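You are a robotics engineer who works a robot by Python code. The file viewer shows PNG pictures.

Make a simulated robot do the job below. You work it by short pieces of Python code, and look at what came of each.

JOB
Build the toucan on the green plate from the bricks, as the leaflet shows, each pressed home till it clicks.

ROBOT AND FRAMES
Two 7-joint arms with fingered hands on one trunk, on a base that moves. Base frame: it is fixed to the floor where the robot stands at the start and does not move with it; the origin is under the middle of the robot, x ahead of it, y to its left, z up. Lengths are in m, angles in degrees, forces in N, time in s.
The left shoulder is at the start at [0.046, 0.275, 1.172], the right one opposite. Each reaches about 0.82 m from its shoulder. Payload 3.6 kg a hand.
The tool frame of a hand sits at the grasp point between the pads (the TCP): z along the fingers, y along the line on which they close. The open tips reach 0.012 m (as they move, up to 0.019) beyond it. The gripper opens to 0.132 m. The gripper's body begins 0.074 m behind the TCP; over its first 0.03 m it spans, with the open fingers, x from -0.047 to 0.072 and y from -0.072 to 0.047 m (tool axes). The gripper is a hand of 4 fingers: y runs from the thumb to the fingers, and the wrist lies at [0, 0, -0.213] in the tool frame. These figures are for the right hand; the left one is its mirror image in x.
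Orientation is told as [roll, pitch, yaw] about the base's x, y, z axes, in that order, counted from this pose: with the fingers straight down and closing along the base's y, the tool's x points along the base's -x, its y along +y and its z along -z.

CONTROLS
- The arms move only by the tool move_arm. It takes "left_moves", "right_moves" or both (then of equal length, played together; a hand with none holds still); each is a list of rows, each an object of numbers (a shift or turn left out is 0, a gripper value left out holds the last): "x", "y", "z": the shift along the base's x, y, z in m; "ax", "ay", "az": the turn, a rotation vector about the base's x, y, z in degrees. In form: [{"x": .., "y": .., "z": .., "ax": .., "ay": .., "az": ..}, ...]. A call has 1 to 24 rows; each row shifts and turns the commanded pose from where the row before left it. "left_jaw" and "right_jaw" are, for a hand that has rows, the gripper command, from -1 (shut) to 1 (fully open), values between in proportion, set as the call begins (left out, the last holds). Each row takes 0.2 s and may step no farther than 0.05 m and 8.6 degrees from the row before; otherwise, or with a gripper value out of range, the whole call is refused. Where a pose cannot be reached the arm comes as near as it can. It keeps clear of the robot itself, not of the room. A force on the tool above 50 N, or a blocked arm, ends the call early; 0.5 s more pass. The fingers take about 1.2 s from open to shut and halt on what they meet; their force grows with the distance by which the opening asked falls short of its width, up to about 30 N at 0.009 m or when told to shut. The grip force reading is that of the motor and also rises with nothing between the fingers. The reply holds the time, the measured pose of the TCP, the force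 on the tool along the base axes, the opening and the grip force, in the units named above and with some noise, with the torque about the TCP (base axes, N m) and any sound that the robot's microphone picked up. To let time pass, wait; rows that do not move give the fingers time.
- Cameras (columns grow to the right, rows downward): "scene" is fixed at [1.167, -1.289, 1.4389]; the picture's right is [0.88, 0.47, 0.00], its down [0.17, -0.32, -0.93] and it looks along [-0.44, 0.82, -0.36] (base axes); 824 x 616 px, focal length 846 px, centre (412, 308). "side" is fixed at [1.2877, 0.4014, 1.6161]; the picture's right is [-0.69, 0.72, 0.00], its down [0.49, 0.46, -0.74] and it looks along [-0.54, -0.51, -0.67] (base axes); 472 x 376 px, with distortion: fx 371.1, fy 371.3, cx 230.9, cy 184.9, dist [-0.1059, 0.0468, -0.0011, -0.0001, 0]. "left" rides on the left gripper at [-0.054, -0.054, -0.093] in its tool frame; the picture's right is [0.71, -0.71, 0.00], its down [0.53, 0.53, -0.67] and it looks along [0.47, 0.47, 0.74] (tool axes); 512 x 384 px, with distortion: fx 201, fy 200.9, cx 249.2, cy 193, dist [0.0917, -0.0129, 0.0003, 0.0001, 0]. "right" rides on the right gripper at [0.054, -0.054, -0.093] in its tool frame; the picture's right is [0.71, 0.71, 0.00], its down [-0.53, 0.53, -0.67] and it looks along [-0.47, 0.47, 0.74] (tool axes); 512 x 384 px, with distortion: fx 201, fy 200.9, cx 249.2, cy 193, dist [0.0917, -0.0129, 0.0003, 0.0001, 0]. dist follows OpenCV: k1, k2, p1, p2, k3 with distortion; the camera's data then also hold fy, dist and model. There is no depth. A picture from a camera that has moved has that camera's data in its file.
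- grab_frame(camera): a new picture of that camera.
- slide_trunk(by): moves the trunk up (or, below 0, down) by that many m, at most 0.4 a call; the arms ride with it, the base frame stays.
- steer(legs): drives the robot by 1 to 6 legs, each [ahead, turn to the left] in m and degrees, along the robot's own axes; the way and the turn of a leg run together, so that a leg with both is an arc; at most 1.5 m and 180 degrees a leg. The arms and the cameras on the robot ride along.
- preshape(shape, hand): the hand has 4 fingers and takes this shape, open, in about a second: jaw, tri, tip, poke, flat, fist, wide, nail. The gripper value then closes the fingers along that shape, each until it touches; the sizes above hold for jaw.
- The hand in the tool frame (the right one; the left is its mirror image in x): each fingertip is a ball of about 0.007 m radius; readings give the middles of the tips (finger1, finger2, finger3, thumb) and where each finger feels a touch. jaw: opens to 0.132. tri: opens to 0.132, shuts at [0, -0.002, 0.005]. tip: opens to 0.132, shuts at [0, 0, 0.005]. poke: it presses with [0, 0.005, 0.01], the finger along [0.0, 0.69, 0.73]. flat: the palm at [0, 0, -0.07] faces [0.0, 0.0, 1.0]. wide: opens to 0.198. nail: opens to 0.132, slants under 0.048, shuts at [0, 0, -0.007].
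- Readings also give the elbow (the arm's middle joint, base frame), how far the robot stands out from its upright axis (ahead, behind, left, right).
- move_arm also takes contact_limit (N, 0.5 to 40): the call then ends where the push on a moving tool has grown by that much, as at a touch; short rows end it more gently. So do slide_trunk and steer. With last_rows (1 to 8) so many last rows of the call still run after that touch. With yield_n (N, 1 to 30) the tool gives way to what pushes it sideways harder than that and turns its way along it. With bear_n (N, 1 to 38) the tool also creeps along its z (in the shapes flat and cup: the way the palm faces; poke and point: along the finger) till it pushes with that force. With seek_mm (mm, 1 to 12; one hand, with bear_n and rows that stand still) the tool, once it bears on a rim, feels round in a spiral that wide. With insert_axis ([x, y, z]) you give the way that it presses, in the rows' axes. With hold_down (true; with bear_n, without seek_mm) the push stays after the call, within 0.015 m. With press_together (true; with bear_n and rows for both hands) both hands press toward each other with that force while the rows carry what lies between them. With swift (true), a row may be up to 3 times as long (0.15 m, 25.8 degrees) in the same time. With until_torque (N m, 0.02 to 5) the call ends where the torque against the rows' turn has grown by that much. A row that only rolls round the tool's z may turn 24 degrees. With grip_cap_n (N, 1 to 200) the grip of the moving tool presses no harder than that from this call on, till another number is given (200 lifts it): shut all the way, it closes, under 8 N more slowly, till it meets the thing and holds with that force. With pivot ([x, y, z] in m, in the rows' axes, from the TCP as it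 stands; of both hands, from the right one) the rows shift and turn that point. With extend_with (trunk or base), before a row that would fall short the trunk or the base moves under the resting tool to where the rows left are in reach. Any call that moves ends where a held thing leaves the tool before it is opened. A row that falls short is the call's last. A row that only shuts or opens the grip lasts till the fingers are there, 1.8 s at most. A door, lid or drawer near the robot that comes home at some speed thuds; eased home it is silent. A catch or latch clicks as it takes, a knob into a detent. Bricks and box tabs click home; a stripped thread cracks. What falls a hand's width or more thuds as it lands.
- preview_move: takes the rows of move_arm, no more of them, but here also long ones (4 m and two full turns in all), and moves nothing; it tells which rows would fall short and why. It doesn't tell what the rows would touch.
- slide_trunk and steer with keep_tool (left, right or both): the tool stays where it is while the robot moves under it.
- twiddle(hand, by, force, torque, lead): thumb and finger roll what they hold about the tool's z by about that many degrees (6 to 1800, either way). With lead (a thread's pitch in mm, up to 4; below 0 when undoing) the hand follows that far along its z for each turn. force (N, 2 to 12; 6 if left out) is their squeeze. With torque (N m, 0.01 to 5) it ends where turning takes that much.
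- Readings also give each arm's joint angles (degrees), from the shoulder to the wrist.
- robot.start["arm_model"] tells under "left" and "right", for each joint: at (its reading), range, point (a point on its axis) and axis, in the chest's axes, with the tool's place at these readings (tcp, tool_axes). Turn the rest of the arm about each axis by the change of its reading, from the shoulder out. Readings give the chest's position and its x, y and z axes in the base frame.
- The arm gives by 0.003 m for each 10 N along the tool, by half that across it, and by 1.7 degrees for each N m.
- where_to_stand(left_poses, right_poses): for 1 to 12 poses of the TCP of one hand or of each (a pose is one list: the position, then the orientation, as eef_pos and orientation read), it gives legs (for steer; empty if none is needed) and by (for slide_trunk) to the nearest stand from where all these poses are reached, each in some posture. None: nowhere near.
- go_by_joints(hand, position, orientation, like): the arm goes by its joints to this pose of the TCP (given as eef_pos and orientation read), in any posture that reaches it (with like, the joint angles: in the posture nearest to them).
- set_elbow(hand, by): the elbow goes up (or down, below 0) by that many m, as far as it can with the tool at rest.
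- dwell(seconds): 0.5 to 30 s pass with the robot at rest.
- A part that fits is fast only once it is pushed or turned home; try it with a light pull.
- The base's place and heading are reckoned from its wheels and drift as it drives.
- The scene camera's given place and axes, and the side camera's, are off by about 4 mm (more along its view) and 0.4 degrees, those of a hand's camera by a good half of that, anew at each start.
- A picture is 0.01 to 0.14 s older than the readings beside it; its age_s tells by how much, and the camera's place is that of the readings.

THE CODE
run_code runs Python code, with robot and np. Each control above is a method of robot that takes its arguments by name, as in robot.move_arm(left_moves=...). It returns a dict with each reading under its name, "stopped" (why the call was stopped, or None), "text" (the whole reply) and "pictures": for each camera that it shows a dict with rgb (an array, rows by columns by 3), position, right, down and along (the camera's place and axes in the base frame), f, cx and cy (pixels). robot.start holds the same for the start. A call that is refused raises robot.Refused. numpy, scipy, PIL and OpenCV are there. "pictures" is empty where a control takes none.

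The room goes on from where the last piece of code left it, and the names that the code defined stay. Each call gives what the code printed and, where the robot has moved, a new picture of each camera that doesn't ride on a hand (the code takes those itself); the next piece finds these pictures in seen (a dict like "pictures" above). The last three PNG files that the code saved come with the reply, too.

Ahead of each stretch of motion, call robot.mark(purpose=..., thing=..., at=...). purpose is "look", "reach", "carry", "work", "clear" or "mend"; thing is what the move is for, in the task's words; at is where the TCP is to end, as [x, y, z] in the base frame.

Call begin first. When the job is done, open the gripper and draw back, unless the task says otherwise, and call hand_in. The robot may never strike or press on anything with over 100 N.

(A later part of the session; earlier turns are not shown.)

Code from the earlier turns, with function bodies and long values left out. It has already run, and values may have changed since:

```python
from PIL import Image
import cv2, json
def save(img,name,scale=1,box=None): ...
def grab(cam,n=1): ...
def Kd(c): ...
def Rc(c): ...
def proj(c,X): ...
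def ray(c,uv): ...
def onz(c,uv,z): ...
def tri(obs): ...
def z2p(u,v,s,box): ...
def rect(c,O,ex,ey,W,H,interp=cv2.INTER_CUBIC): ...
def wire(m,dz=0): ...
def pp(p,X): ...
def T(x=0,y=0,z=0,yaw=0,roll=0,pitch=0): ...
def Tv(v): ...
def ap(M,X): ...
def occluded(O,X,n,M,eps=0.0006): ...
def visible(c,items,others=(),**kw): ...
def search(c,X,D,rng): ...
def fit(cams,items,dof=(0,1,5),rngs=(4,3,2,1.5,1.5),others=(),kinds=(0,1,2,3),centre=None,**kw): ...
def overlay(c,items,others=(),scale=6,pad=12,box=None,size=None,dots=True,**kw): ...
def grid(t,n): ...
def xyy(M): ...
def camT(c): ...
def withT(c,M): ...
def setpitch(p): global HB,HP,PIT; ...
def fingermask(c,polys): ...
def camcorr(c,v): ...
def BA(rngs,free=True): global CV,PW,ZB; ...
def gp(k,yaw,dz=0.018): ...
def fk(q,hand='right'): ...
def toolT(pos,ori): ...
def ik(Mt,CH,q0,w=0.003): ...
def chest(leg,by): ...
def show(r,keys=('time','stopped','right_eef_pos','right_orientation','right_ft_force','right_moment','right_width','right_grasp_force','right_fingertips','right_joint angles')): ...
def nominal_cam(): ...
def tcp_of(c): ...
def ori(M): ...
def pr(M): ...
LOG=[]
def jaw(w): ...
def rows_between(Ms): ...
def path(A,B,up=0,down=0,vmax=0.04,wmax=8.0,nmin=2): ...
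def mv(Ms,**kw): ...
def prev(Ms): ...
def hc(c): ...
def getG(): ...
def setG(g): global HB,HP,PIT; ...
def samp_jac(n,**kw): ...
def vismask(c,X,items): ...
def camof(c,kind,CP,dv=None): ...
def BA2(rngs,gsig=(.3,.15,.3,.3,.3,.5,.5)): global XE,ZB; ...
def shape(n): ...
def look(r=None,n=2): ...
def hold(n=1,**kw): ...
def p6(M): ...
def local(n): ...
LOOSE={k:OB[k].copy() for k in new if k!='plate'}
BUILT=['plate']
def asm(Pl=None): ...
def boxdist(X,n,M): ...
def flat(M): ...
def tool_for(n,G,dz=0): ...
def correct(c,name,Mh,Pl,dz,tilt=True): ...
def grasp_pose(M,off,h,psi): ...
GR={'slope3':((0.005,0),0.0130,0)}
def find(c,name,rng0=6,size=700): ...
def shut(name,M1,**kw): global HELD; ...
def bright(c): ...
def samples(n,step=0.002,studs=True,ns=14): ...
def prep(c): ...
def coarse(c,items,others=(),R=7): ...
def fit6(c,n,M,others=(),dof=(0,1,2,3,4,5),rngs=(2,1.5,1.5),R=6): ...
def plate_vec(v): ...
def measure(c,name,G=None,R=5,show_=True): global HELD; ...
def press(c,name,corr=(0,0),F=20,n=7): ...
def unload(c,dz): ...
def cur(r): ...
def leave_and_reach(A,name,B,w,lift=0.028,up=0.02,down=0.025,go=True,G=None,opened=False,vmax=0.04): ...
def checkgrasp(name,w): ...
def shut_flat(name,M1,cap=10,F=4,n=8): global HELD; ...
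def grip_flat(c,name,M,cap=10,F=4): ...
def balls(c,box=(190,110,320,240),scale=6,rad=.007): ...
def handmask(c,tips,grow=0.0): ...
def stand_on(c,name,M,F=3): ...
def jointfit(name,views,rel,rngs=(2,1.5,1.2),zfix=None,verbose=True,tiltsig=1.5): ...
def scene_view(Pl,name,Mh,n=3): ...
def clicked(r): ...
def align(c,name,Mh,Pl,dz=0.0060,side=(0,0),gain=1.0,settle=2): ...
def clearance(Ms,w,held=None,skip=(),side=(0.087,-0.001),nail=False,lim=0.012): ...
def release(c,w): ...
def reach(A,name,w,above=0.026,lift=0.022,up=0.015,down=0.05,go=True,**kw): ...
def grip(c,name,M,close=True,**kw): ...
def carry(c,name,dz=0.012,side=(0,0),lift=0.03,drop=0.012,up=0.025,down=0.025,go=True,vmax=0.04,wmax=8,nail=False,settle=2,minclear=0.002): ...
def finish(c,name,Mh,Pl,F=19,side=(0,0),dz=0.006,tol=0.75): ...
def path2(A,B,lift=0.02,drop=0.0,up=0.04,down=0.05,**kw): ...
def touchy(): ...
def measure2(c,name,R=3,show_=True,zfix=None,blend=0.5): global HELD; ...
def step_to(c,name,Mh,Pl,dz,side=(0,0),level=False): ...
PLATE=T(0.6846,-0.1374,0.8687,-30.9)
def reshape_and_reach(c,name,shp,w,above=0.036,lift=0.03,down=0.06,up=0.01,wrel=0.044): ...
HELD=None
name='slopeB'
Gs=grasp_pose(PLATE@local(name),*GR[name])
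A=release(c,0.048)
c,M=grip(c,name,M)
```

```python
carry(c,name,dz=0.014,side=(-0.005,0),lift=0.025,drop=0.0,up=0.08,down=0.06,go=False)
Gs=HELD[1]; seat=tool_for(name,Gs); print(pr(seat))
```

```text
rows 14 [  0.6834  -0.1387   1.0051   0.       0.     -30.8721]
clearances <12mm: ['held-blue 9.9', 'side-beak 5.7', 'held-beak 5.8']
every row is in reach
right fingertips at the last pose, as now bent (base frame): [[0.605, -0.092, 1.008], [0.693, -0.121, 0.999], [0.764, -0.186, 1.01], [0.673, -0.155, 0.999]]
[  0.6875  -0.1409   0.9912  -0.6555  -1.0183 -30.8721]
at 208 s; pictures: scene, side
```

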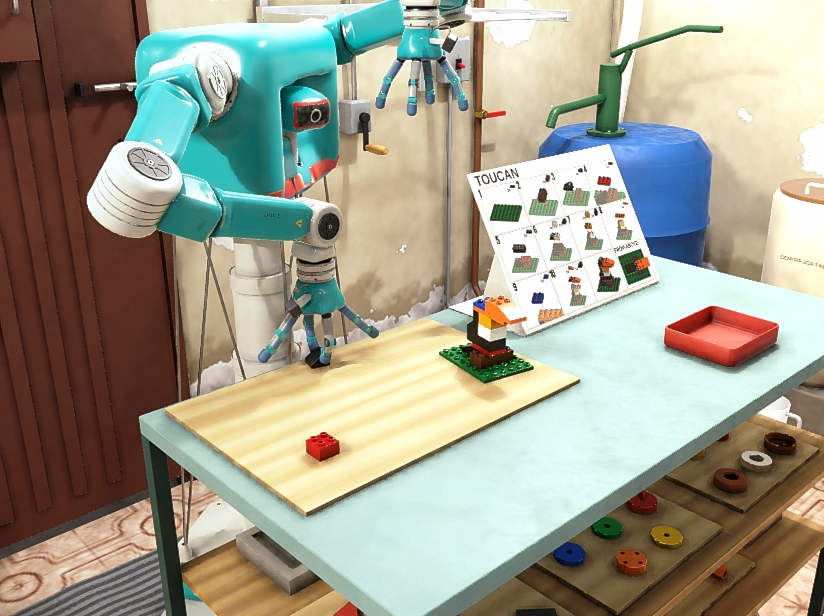

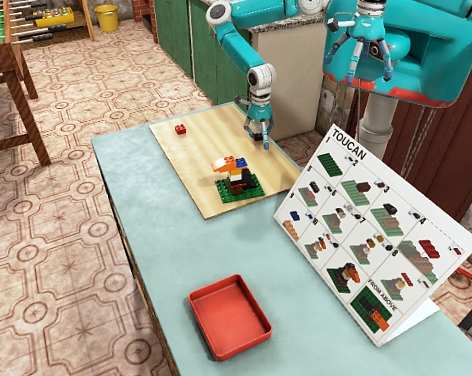

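```python
o=ori(seat); S=toolT(seat[:3,3],[0,0,o[2]]); B=T(*plate_vec([-0.005,0,0.014]))@S
Ms=path2(c['tcp'],B,lift=0.025,drop=0,up=0.08,down=0.07)
w1=clearance(Ms[1:-2],0.026,HELD,side=(.077,.004),lim=0.03); w2=clearance(Ms[1:-2],0.026,HELD,side=(.094,-.007),lim=0.03)
if min(w1,w2)>0.012:
    c=carry(c,name,dz=0.014,side=(-0.005,0),lift=0.025,drop=0.0,up=0.08,down=0.07)
    Mh,Pl,rel=measure2(c,name,R=3,blend=0.5)
```

```text
clearances <12mm: ['held-beak 28.9']
clearances <12mm: ['held-beak 28.9']
rows 14 [  0.6834  -0.1387   1.0051   0.       0.     -30.8721]
clearances <12mm: ['held-blue 9.9', 'side-beak 5.7', 'held-beak 5.8']
time: 211.2 | stopped: None | eef_pos: [0.6837, -0.1395, 1.0028] | orientation: [0.2, 0.0, -30.7] | ft_force: [0.2, -0.1, -0.4] | moment: [0.02, -0.02, 0.01] | width: 0.0308 | grasp_force: 29.7 | fingertips: [[0.0809, -0.0002, 0.002], [-0.0006, 0.0204, 0.0041], [-0.0859, -0.0006, -0.0016], [0.0, -0.0177, 0.0047]] | joint angles: [52.6, 47.3, -44.6, 87.5, 68.5, -97.6, -3.1]
  >> ['right_mean force: [0.0, 0.24, 0.24]', 'right_touch: [-, [0.0004, 0.0166, 0.0037], -, [0.0001, -0.0145, 0.0038]]', "right joints allow a turn about the tool's z of: [180.0, -170.0]"]
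dof 4 plate [ 683.88 -139.2   868.18    0.      0.    -30.71] 0.41 1501 | held vs seat [-4.09 -1.03 12.46 -1.19  0.31 -0.53]
dof 6 plate [ 683.81 -139.17  868.05   -0.07    0.17  -30.67] 0.38 1495 | held vs seat [-4.36 -1.16 12.57 -1.12  0.14 -0.57]
held in hand [ -3.57   1.14 -19.55  -1.52   0.27  -0.66] 0.31 136
joint 1 zfix None [-4.15 -0.86 12.14 -0.7   0.1  -0.47] inset [-0.06] cost 570.5
joint 2 zfix None [-3.84 -0.51 11.63 -0.4  -0.28 -0.48] inset [-0.1   0.04] cost 877.7
in hand (joint) [ -3.1    1.78 -20.48  -0.79  -0.17  -0.55] plate in scene [ 682.28 -137.05  868.78   -0.04   -0.    -30.93]
touch y 1.25, off by -0.69 -> rel [-4.15 -0.86 12.26 -0.4  -0.28 -0.48]
at 211 s; pictures: scene, side, a.png
```

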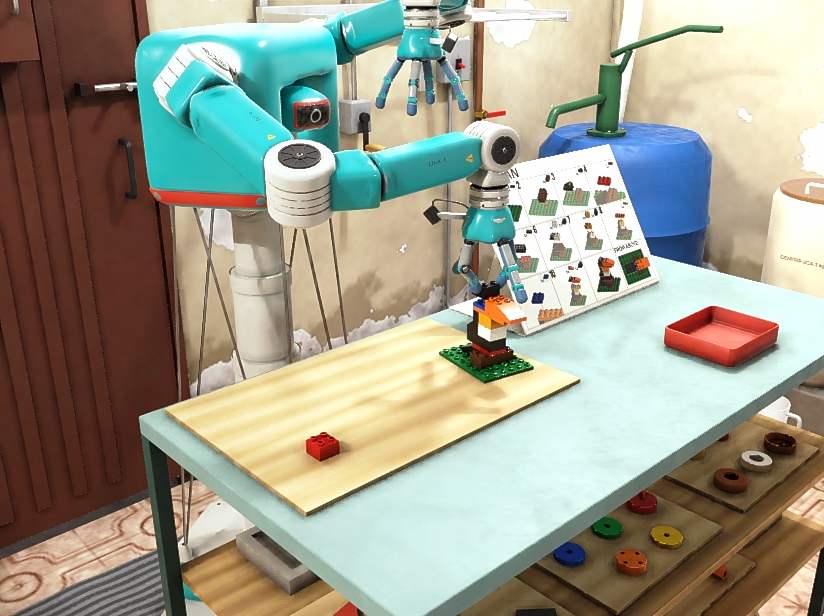

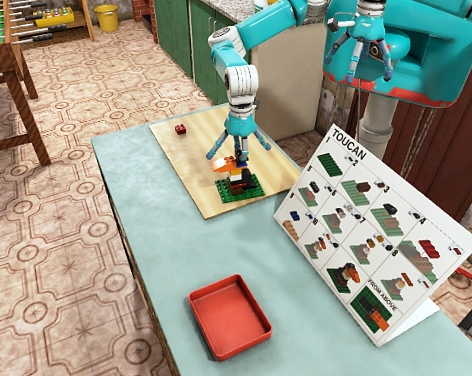

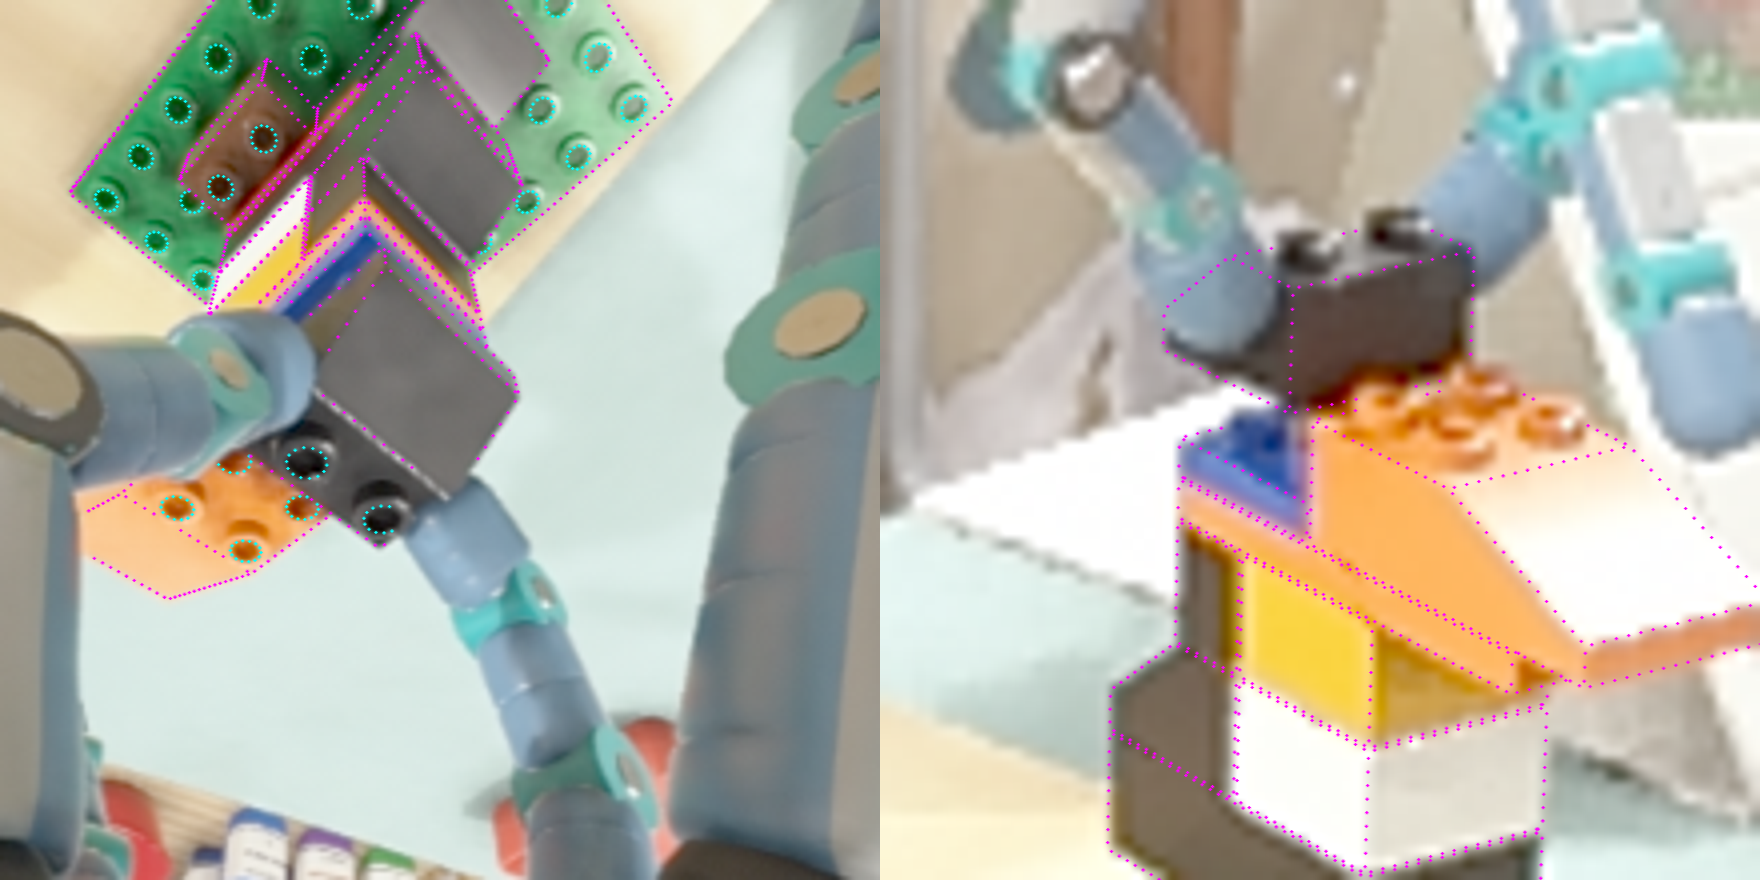

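```python
A=c['tcp']; B=T(*plate_vec([0.0031,0.0003,-0.0060]))@A
r=mv(path(A,B,up=-0.003,nmin=3)+[B]*2); c=look(n=3); Mh,Pl,rel=measure2(c,name,R=2,blend=0.5)
```

```text
time: 212.3 | stopped: None | eef_pos: [0.6859, -0.141, 0.9968] | orientation: [0.3, 0.1, -30.4] | ft_force: [-0.5, -0.2, -0.3] | moment: [-0.01, -0.02, 0.01] | width: 0.0308 | grasp_force: 29.9 | fingertips: [[0.0809, -0.0002, 0.002], [-0.0006, 0.0204, 0.0041], [-0.0859, -0.0006, -0.0016], [0.0, -0.0177, 0.0047]] | joint angles: [52.3, 47.0, -44.9, 86.3, 68.1, -96.8, -4.0]
  >> ['right_mean force: [0.26, 0.19, -0.17]', 'right_touch: [-, [0.0004, 0.0169, 0.0033], -, [0.0003, -0.0146, 0.0033]]', "right joints allow a turn about the tool's z of: [190.0, -170.0]"]
dof 4 plate [ 684.45 -138.09  869.68    0.      0.    -30.77] 0.41 1502 | held vs seat [-0.7  -0.57  6.59 -1.36 -0.37 -0.47]
dof 6 plate [ 684.38 -138.08  869.53   -0.1     0.15  -30.75] 0.39 1494 | held vs seat [-0.93 -0.73  6.74 -1.26 -0.52 -0.49]
held in hand [ -3.47   1.05 -19.46  -1.71  -0.38  -0.65] 0.29 150
joint 1 zfix None [-0.69 -0.35  6.16 -0.84 -0.24 -0.35] inset [-0.09] cost 579.9
joint 2 zfix None [-0.61 -0.24  5.99 -0.78  0.1  -0.13] inset [-0.11  0.05] cost 865.1
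in hand (joint) [ -3.17   1.55 -20.23  -1.23   0.24  -0.29] plate in scene [ 682.27 -137.12  868.82   -0.05    0.02  -30.88]
touch y 1.32, off by -0.49 -> rel [-0.83 -0.49  6.43 -0.78  0.1  -0.13]
at 212 s; pictures: scene, side, a.png
```

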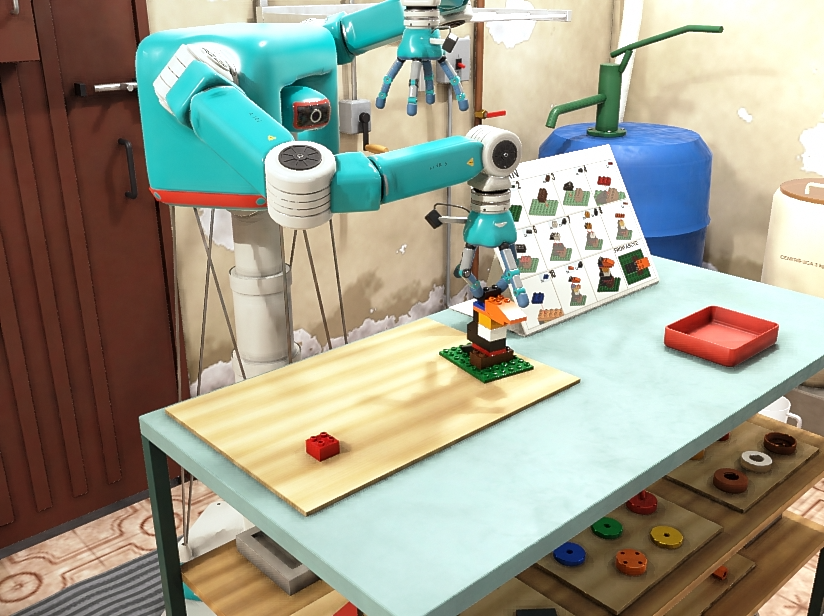

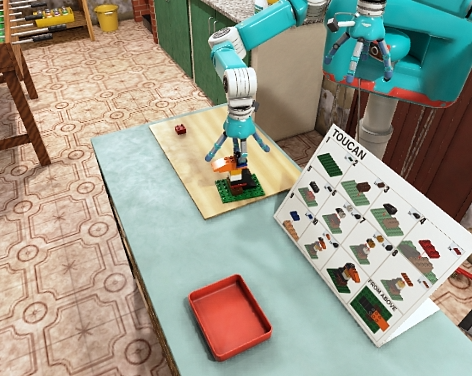

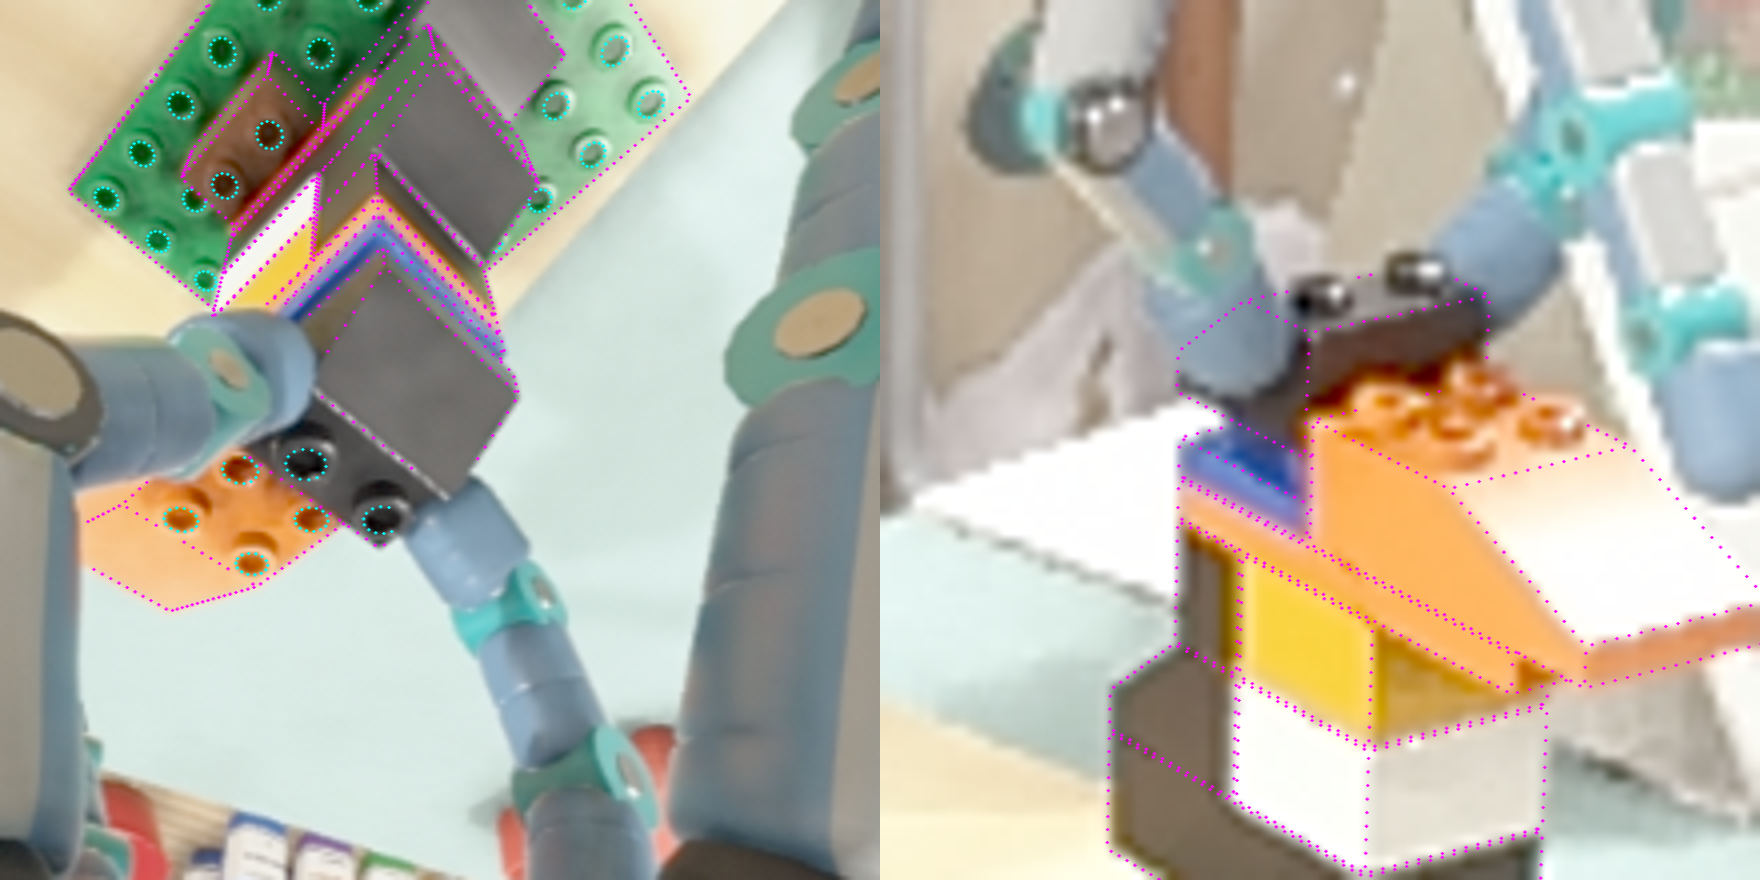

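```python
r,c=press(c,name,(0.0006,0.0003),F=23,n=8); Mh,Pl,rel=measure2(c,name,R=5,blend=0.3)
```

```text
time: 214.1 | stopped: None | eef_pos: [0.6856, -0.1428, 0.9889] | orientation: [0.7, -0.4, -30.6] | ft_force: [-1.8, -2.3, 23.5] | moment: [-0.05, 0.03, 0.02] | width: 0.0314 | grasp_force: 29.9 | fingertips: [[0.0809, -0.0002, 0.002], [0.0001, 0.0202, 0.0028], [-0.0859, -0.0006, -0.0016], [-0.0007, -0.0181, 0.0031]] | joint angles: [51.7, 46.4, -45.2, 85.4, 67.0, -95.4, -4.7]
  >> ['right_mean force: [-1.43, -1.99, 16.88]', 'right_touch: [-, [0.0003, 0.0167, 0.0034], -, [0.0, -0.0151, 0.0032]]', "right joints allow a turn about the tool's z of: [190.0, -170.0]", 'heard: click']
dof 4 plate [ 684.15 -138.89  867.79    0.      0.    -30.76] 0.46 1494 | held vs seat [-0.07 -0.11  0.3  -1.38  1.75  0.19]
dof 6 plate [ 684.04 -138.89  867.56   -0.2     0.27  -30.74] 0.38 1495 | held vs seat [-0.46 -0.41  0.53 -1.18  1.48  0.17]
held in hand [ -3.79   1.2  -17.35  -2.02   1.99  -0.05] 0.36 149
joint 1 zfix None [ 0.65  0.4  -1.46 -1.58  0.96 -0.67] inset [-0.51] cost 565.6
joint 2 zfix None [-0.08 -0.11 -0.01 -1.14  1.21  0.02] inset [-0.12  0.13] cost 836.7
in hand (joint) [ -3.44   1.5  -17.9   -1.98   1.72  -0.19] plate in scene [ 682.35 -136.79  868.72   -0.05    0.04  -31.02]
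touch y 1.30, off by -0.61 -> rel [-0.25 -0.3   0.31 -1.14  1.21  0.02]
at 214 s; pictures: scene, side, a.png
```

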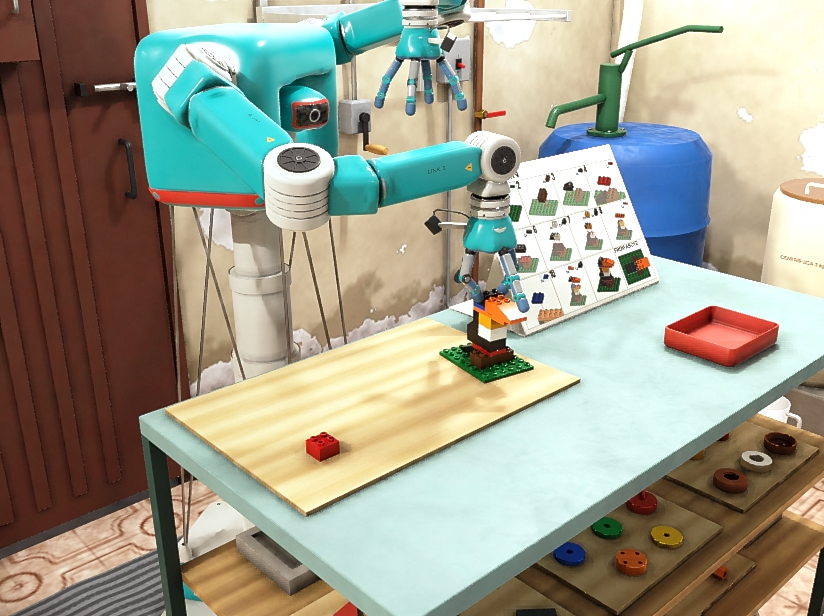

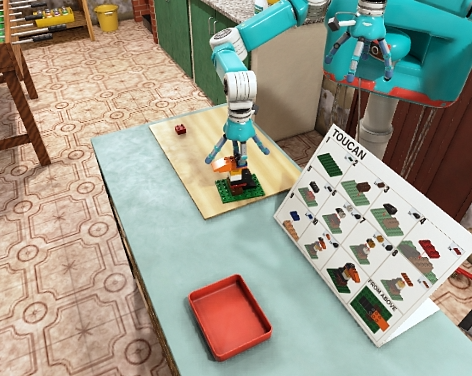

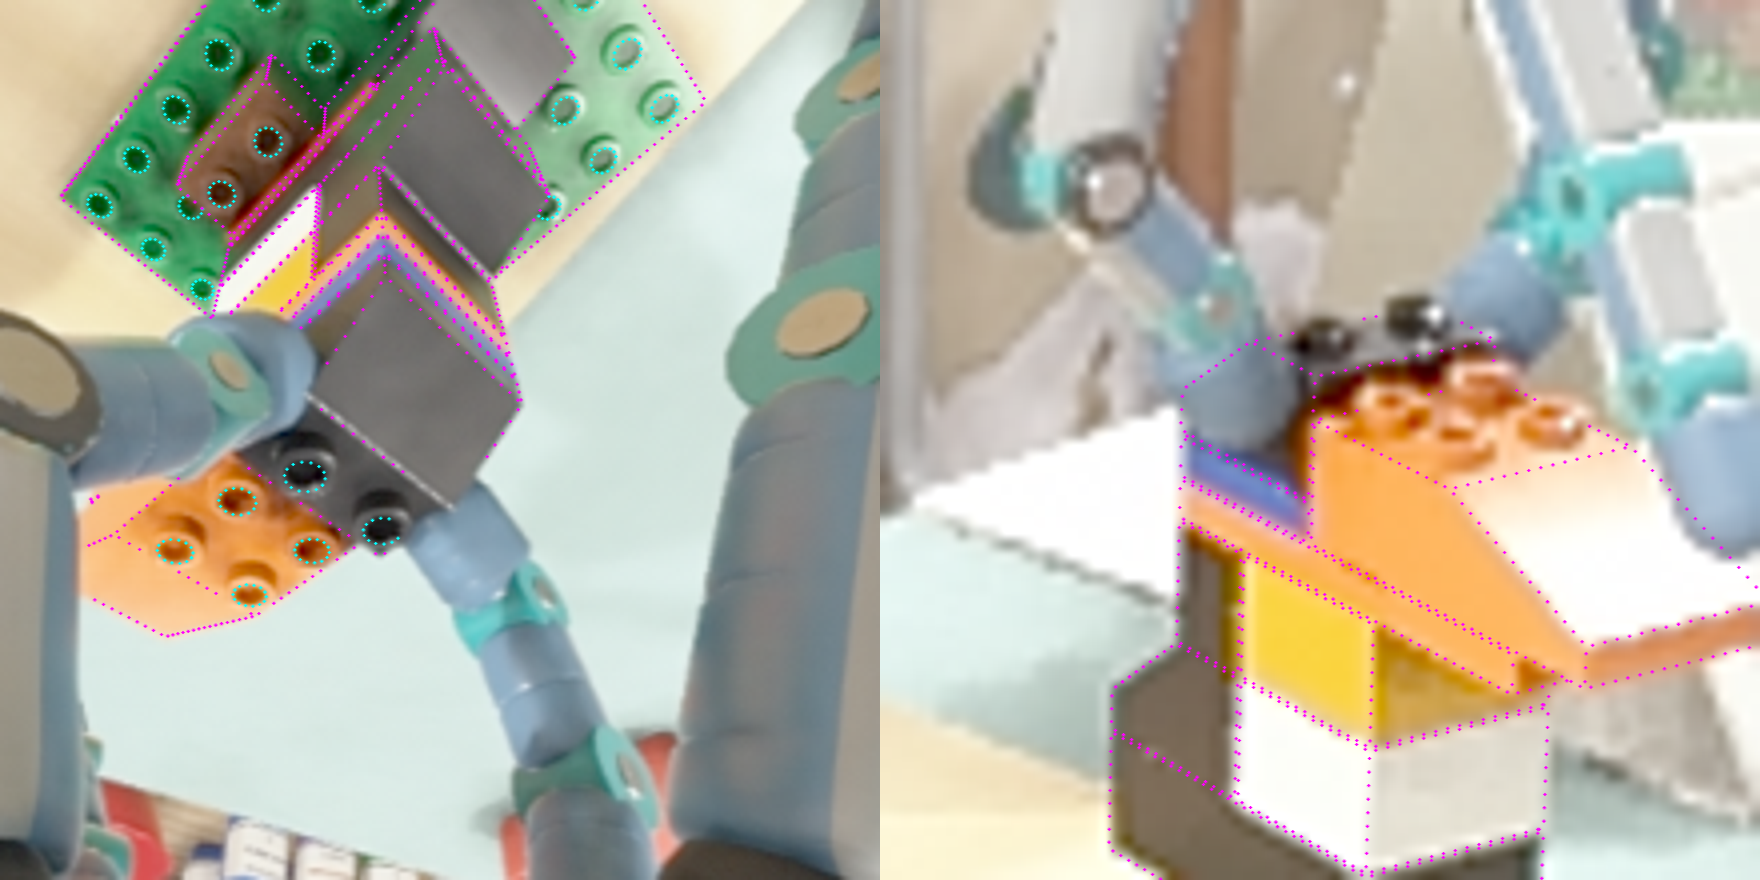

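```python
BUILT.append(name); PLATE[2,3]=0.8687; HELD=None
A=release(c,0.055)
B=toolT([0.56,-0.27,1.10],[0,0,-30.6])
Ms=path2(A,B,lift=0.03,up=0.05,down=0); clearance(Ms[1:],0.055,side=(0.08,0.003))
assert LOG[-1]['right_width']>0.04
robot.mark(purpose='clear',thing='toucan',at=B[:3,3].tolist())
r=mv(Ms+[B],right_jaw=jaw(0.08))
```

```text
time: 215.0 | stopped: None | eef_pos: [0.6856, -0.1431, 0.9894] | orientation: [0.3, 0.1, -30.6] | ft_force: [-0.5, 0.2, -1.0] | moment: [0.0, -0.01, 0.04] | width: 0.0442 | grasp_force: 0.0 | fingertips: [[0.084, 0.0003, 0.0], [-0.0001, 0.0263, 0.0035], [-0.087, -0.0001, -0.0022], [0.0005, -0.0253, 0.0045]] | joint angles: [51.8, 46.6, -45.1, 85.7, 67.5, -96.1, -4.4]
  >> ["right joints allow a turn about the tool's z of: [190.0, -170.0]"]
clearances <12mm: []
time: 217.2 | stopped: None | eef_pos: [0.5621, -0.2715, 1.0995] | orientation: [-0.1, 0.3, -30.6] | ft_force: [-1.0, 0.1, 0.4] | moment: [0.0, -0.02, 0.0] | width: 0.0786 | grasp_force: 0.0 | fingertips: [[0.096, 0.0004, -0.0093], [0.0004, 0.0457, 0.0042], [-0.0961, 0.0007, -0.0091], [0.0, -0.0458, 0.005]] | joint angles: [36.5, 81.4, -28.1, 122.8, 90.4, -97.6, 3.0]
  >> ["right joints allow a turn about the tool's z of: [160.0, -170.0]"]
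at 217 s; pictures: scene, side
```

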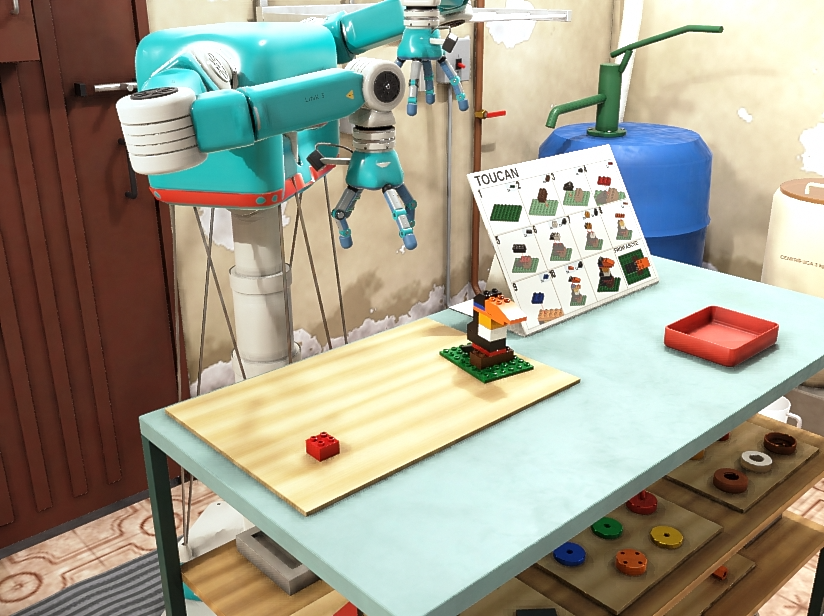

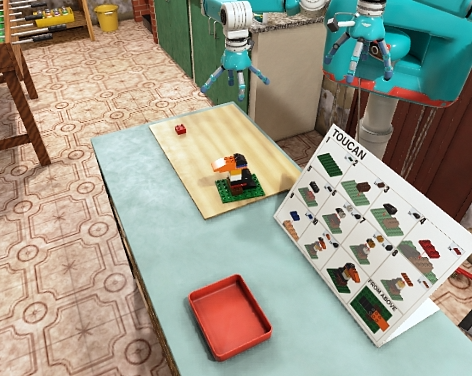

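```python
sc,Ps=scene_view(PLATE,None,None,n=6); print(p6(Ps))
a=overlay(sc,asm(Ps),size=800,pad=8,studs=False); b=overlay(sc,asm(Ps),size=800,pad=8,dots=False)
save(np.hstack([a,b]),'a.png')
def crop(img,box,s): 
    im=Image.fromarray(np.clip(img,0,255).astype(np.uint8)).crop(box); return np.array(im.resize((im.width*s,im.height*s),Image.LANCZOS))
save(crop(sc['rgb'],(465,140,665,340),7),'b.png')
sd=grab('side',6); lf=grab('left',4); rt=grab('right',4)
save(np.vstack([np.hstack([crop(sd['rgb'],(200,140,280,220),10),crop(sd['rgb'],(320,245,400,325),10)]),np.hstack([cv2.resize(np.clip(lf['rgb'],0,255).astype(np.uint8),(800,600),interpolation=cv2.INTER_CUBIC),cv2.resize(np.clip(rt['rgb'],0,255).astype(np.uint8),(800,600),interpolation=cv2.INTER_CUBIC)])]),'c.png')
print([ (r['time'], [l for l in r['text'].split('\n') if 'heard' in l]) for r in LOG if 'heard' in r['text']])
```

```text
[ 683.37 -139.04  869.78    0.      0.    -31.21]
[(35.1, ['heard: click']), (47.7, ['heard: click']), (89.3, ['heard: click']), (103.4, ['heard: click']), (115.6, ['heard: click']), (126.7, ['heard: click']), (140.3, ['heard: click']), (150.7, ['heard: click']), (168.0, ['heard: click']), (186.4, ['heard: click']), (201.0, ['heard: click']), (214.1, ['heard: click'])]
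at 217 s; pictures: a.png, b.png, c.png
```

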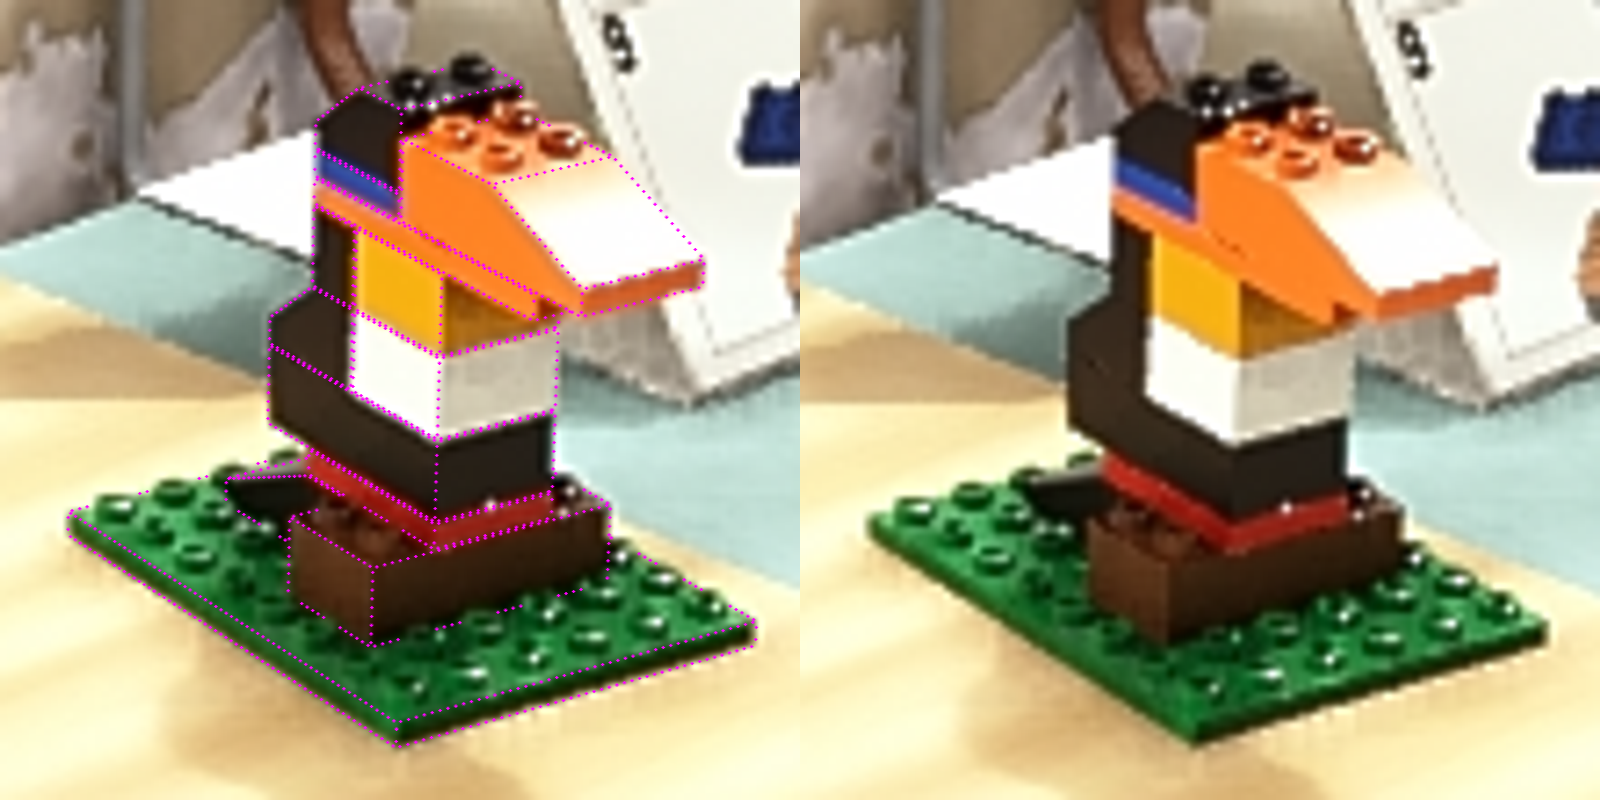

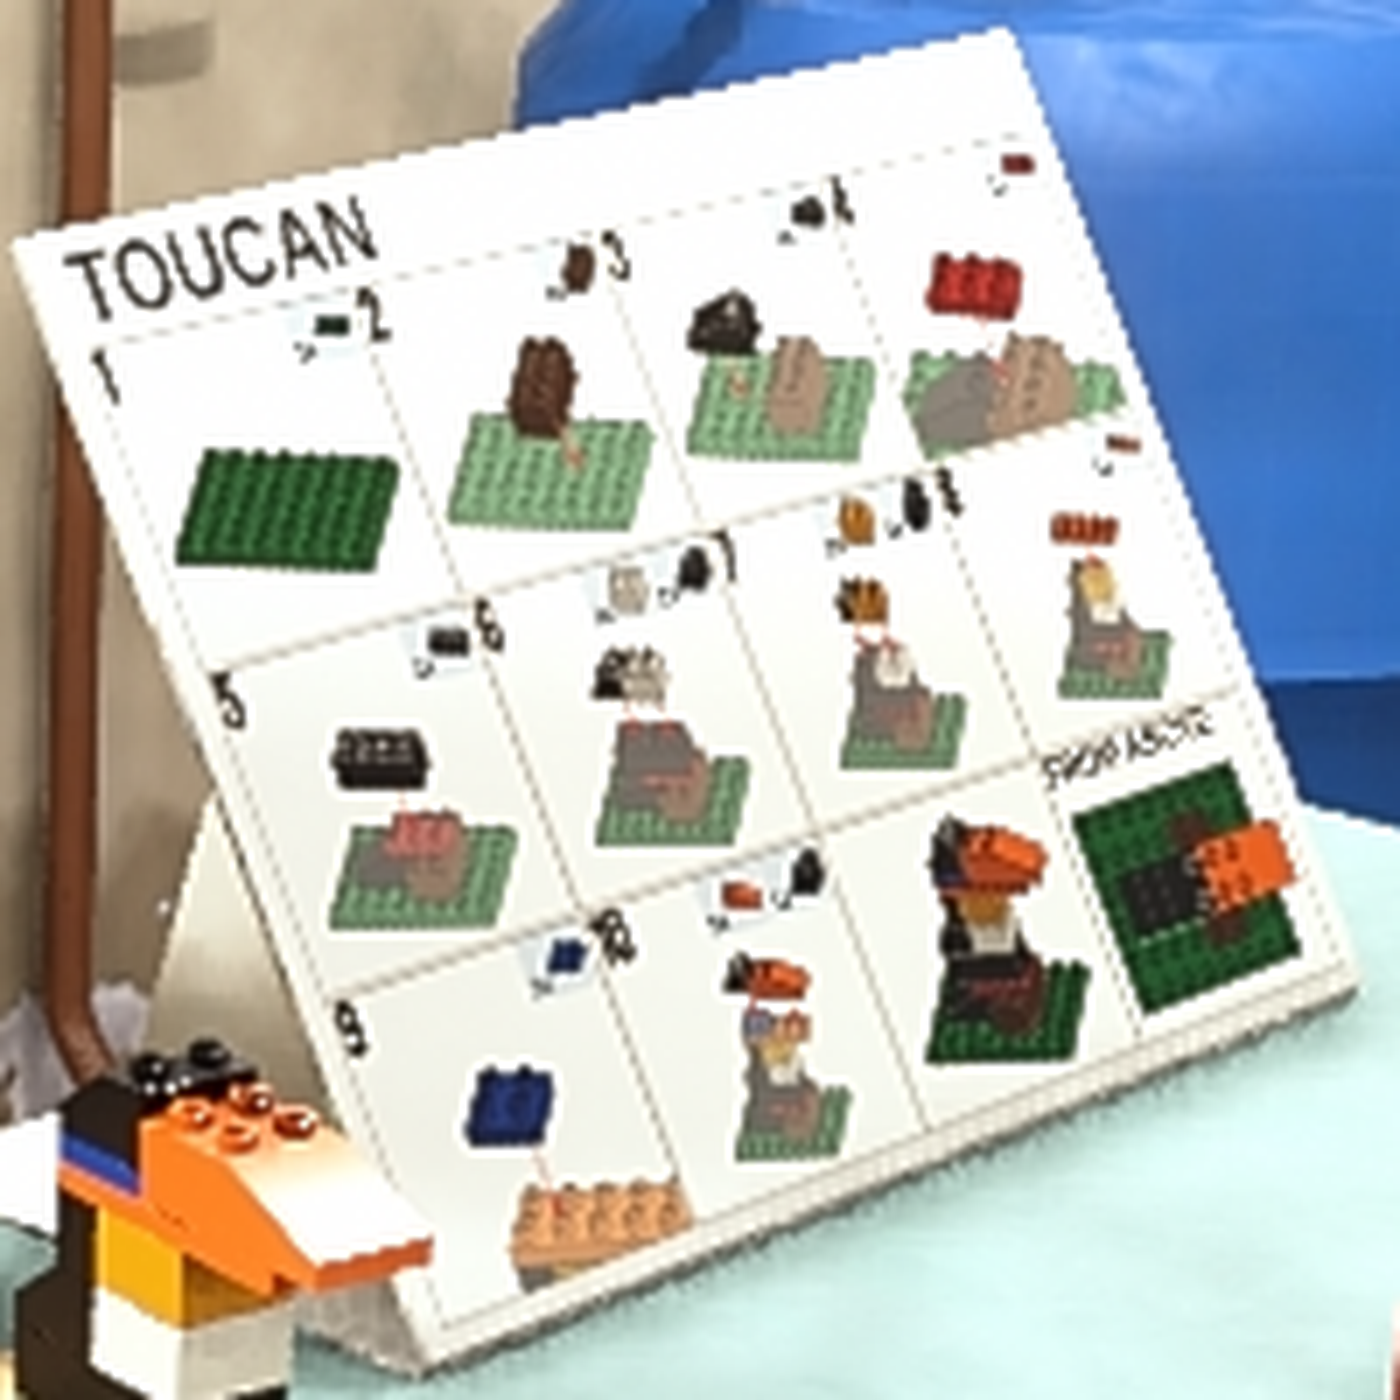

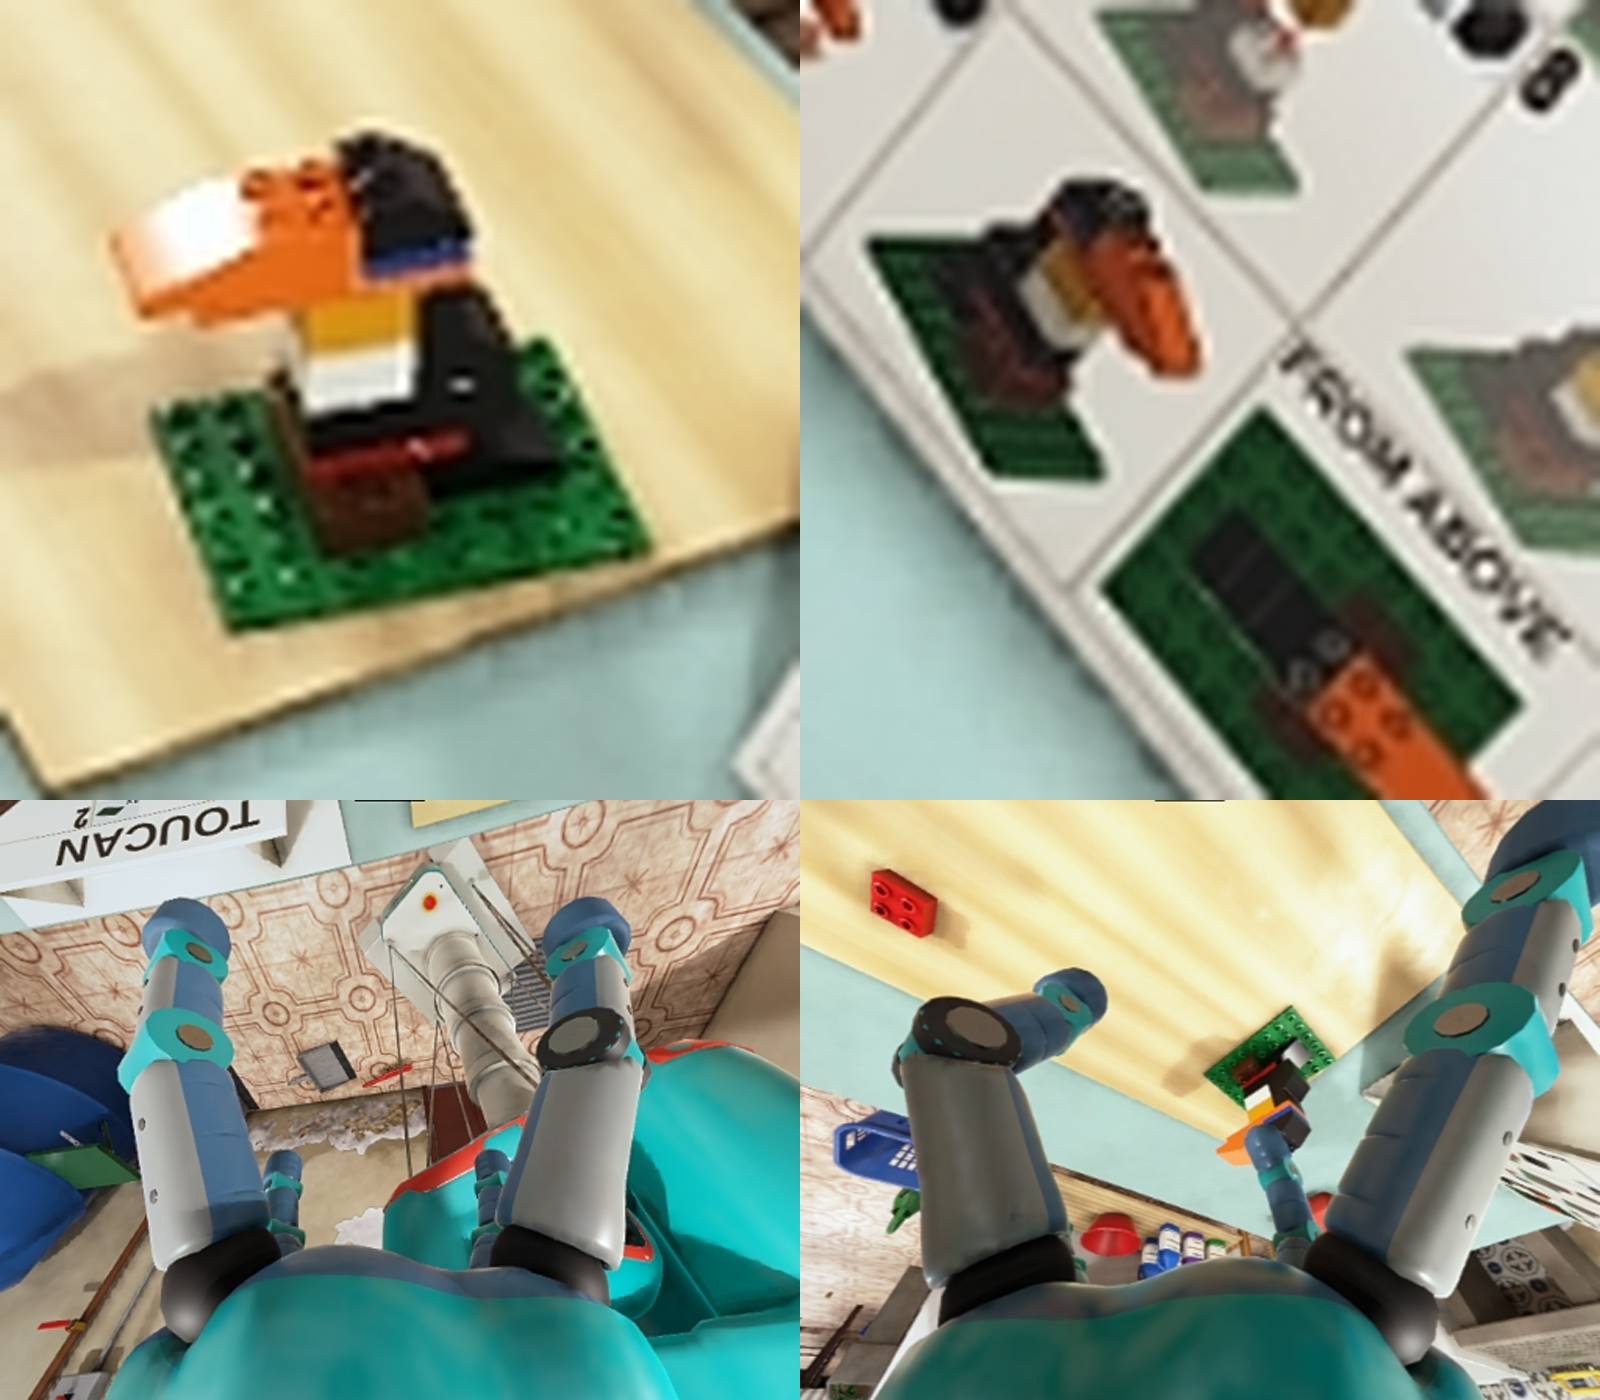

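Request:
hand_in()

```text
Handed in.
```

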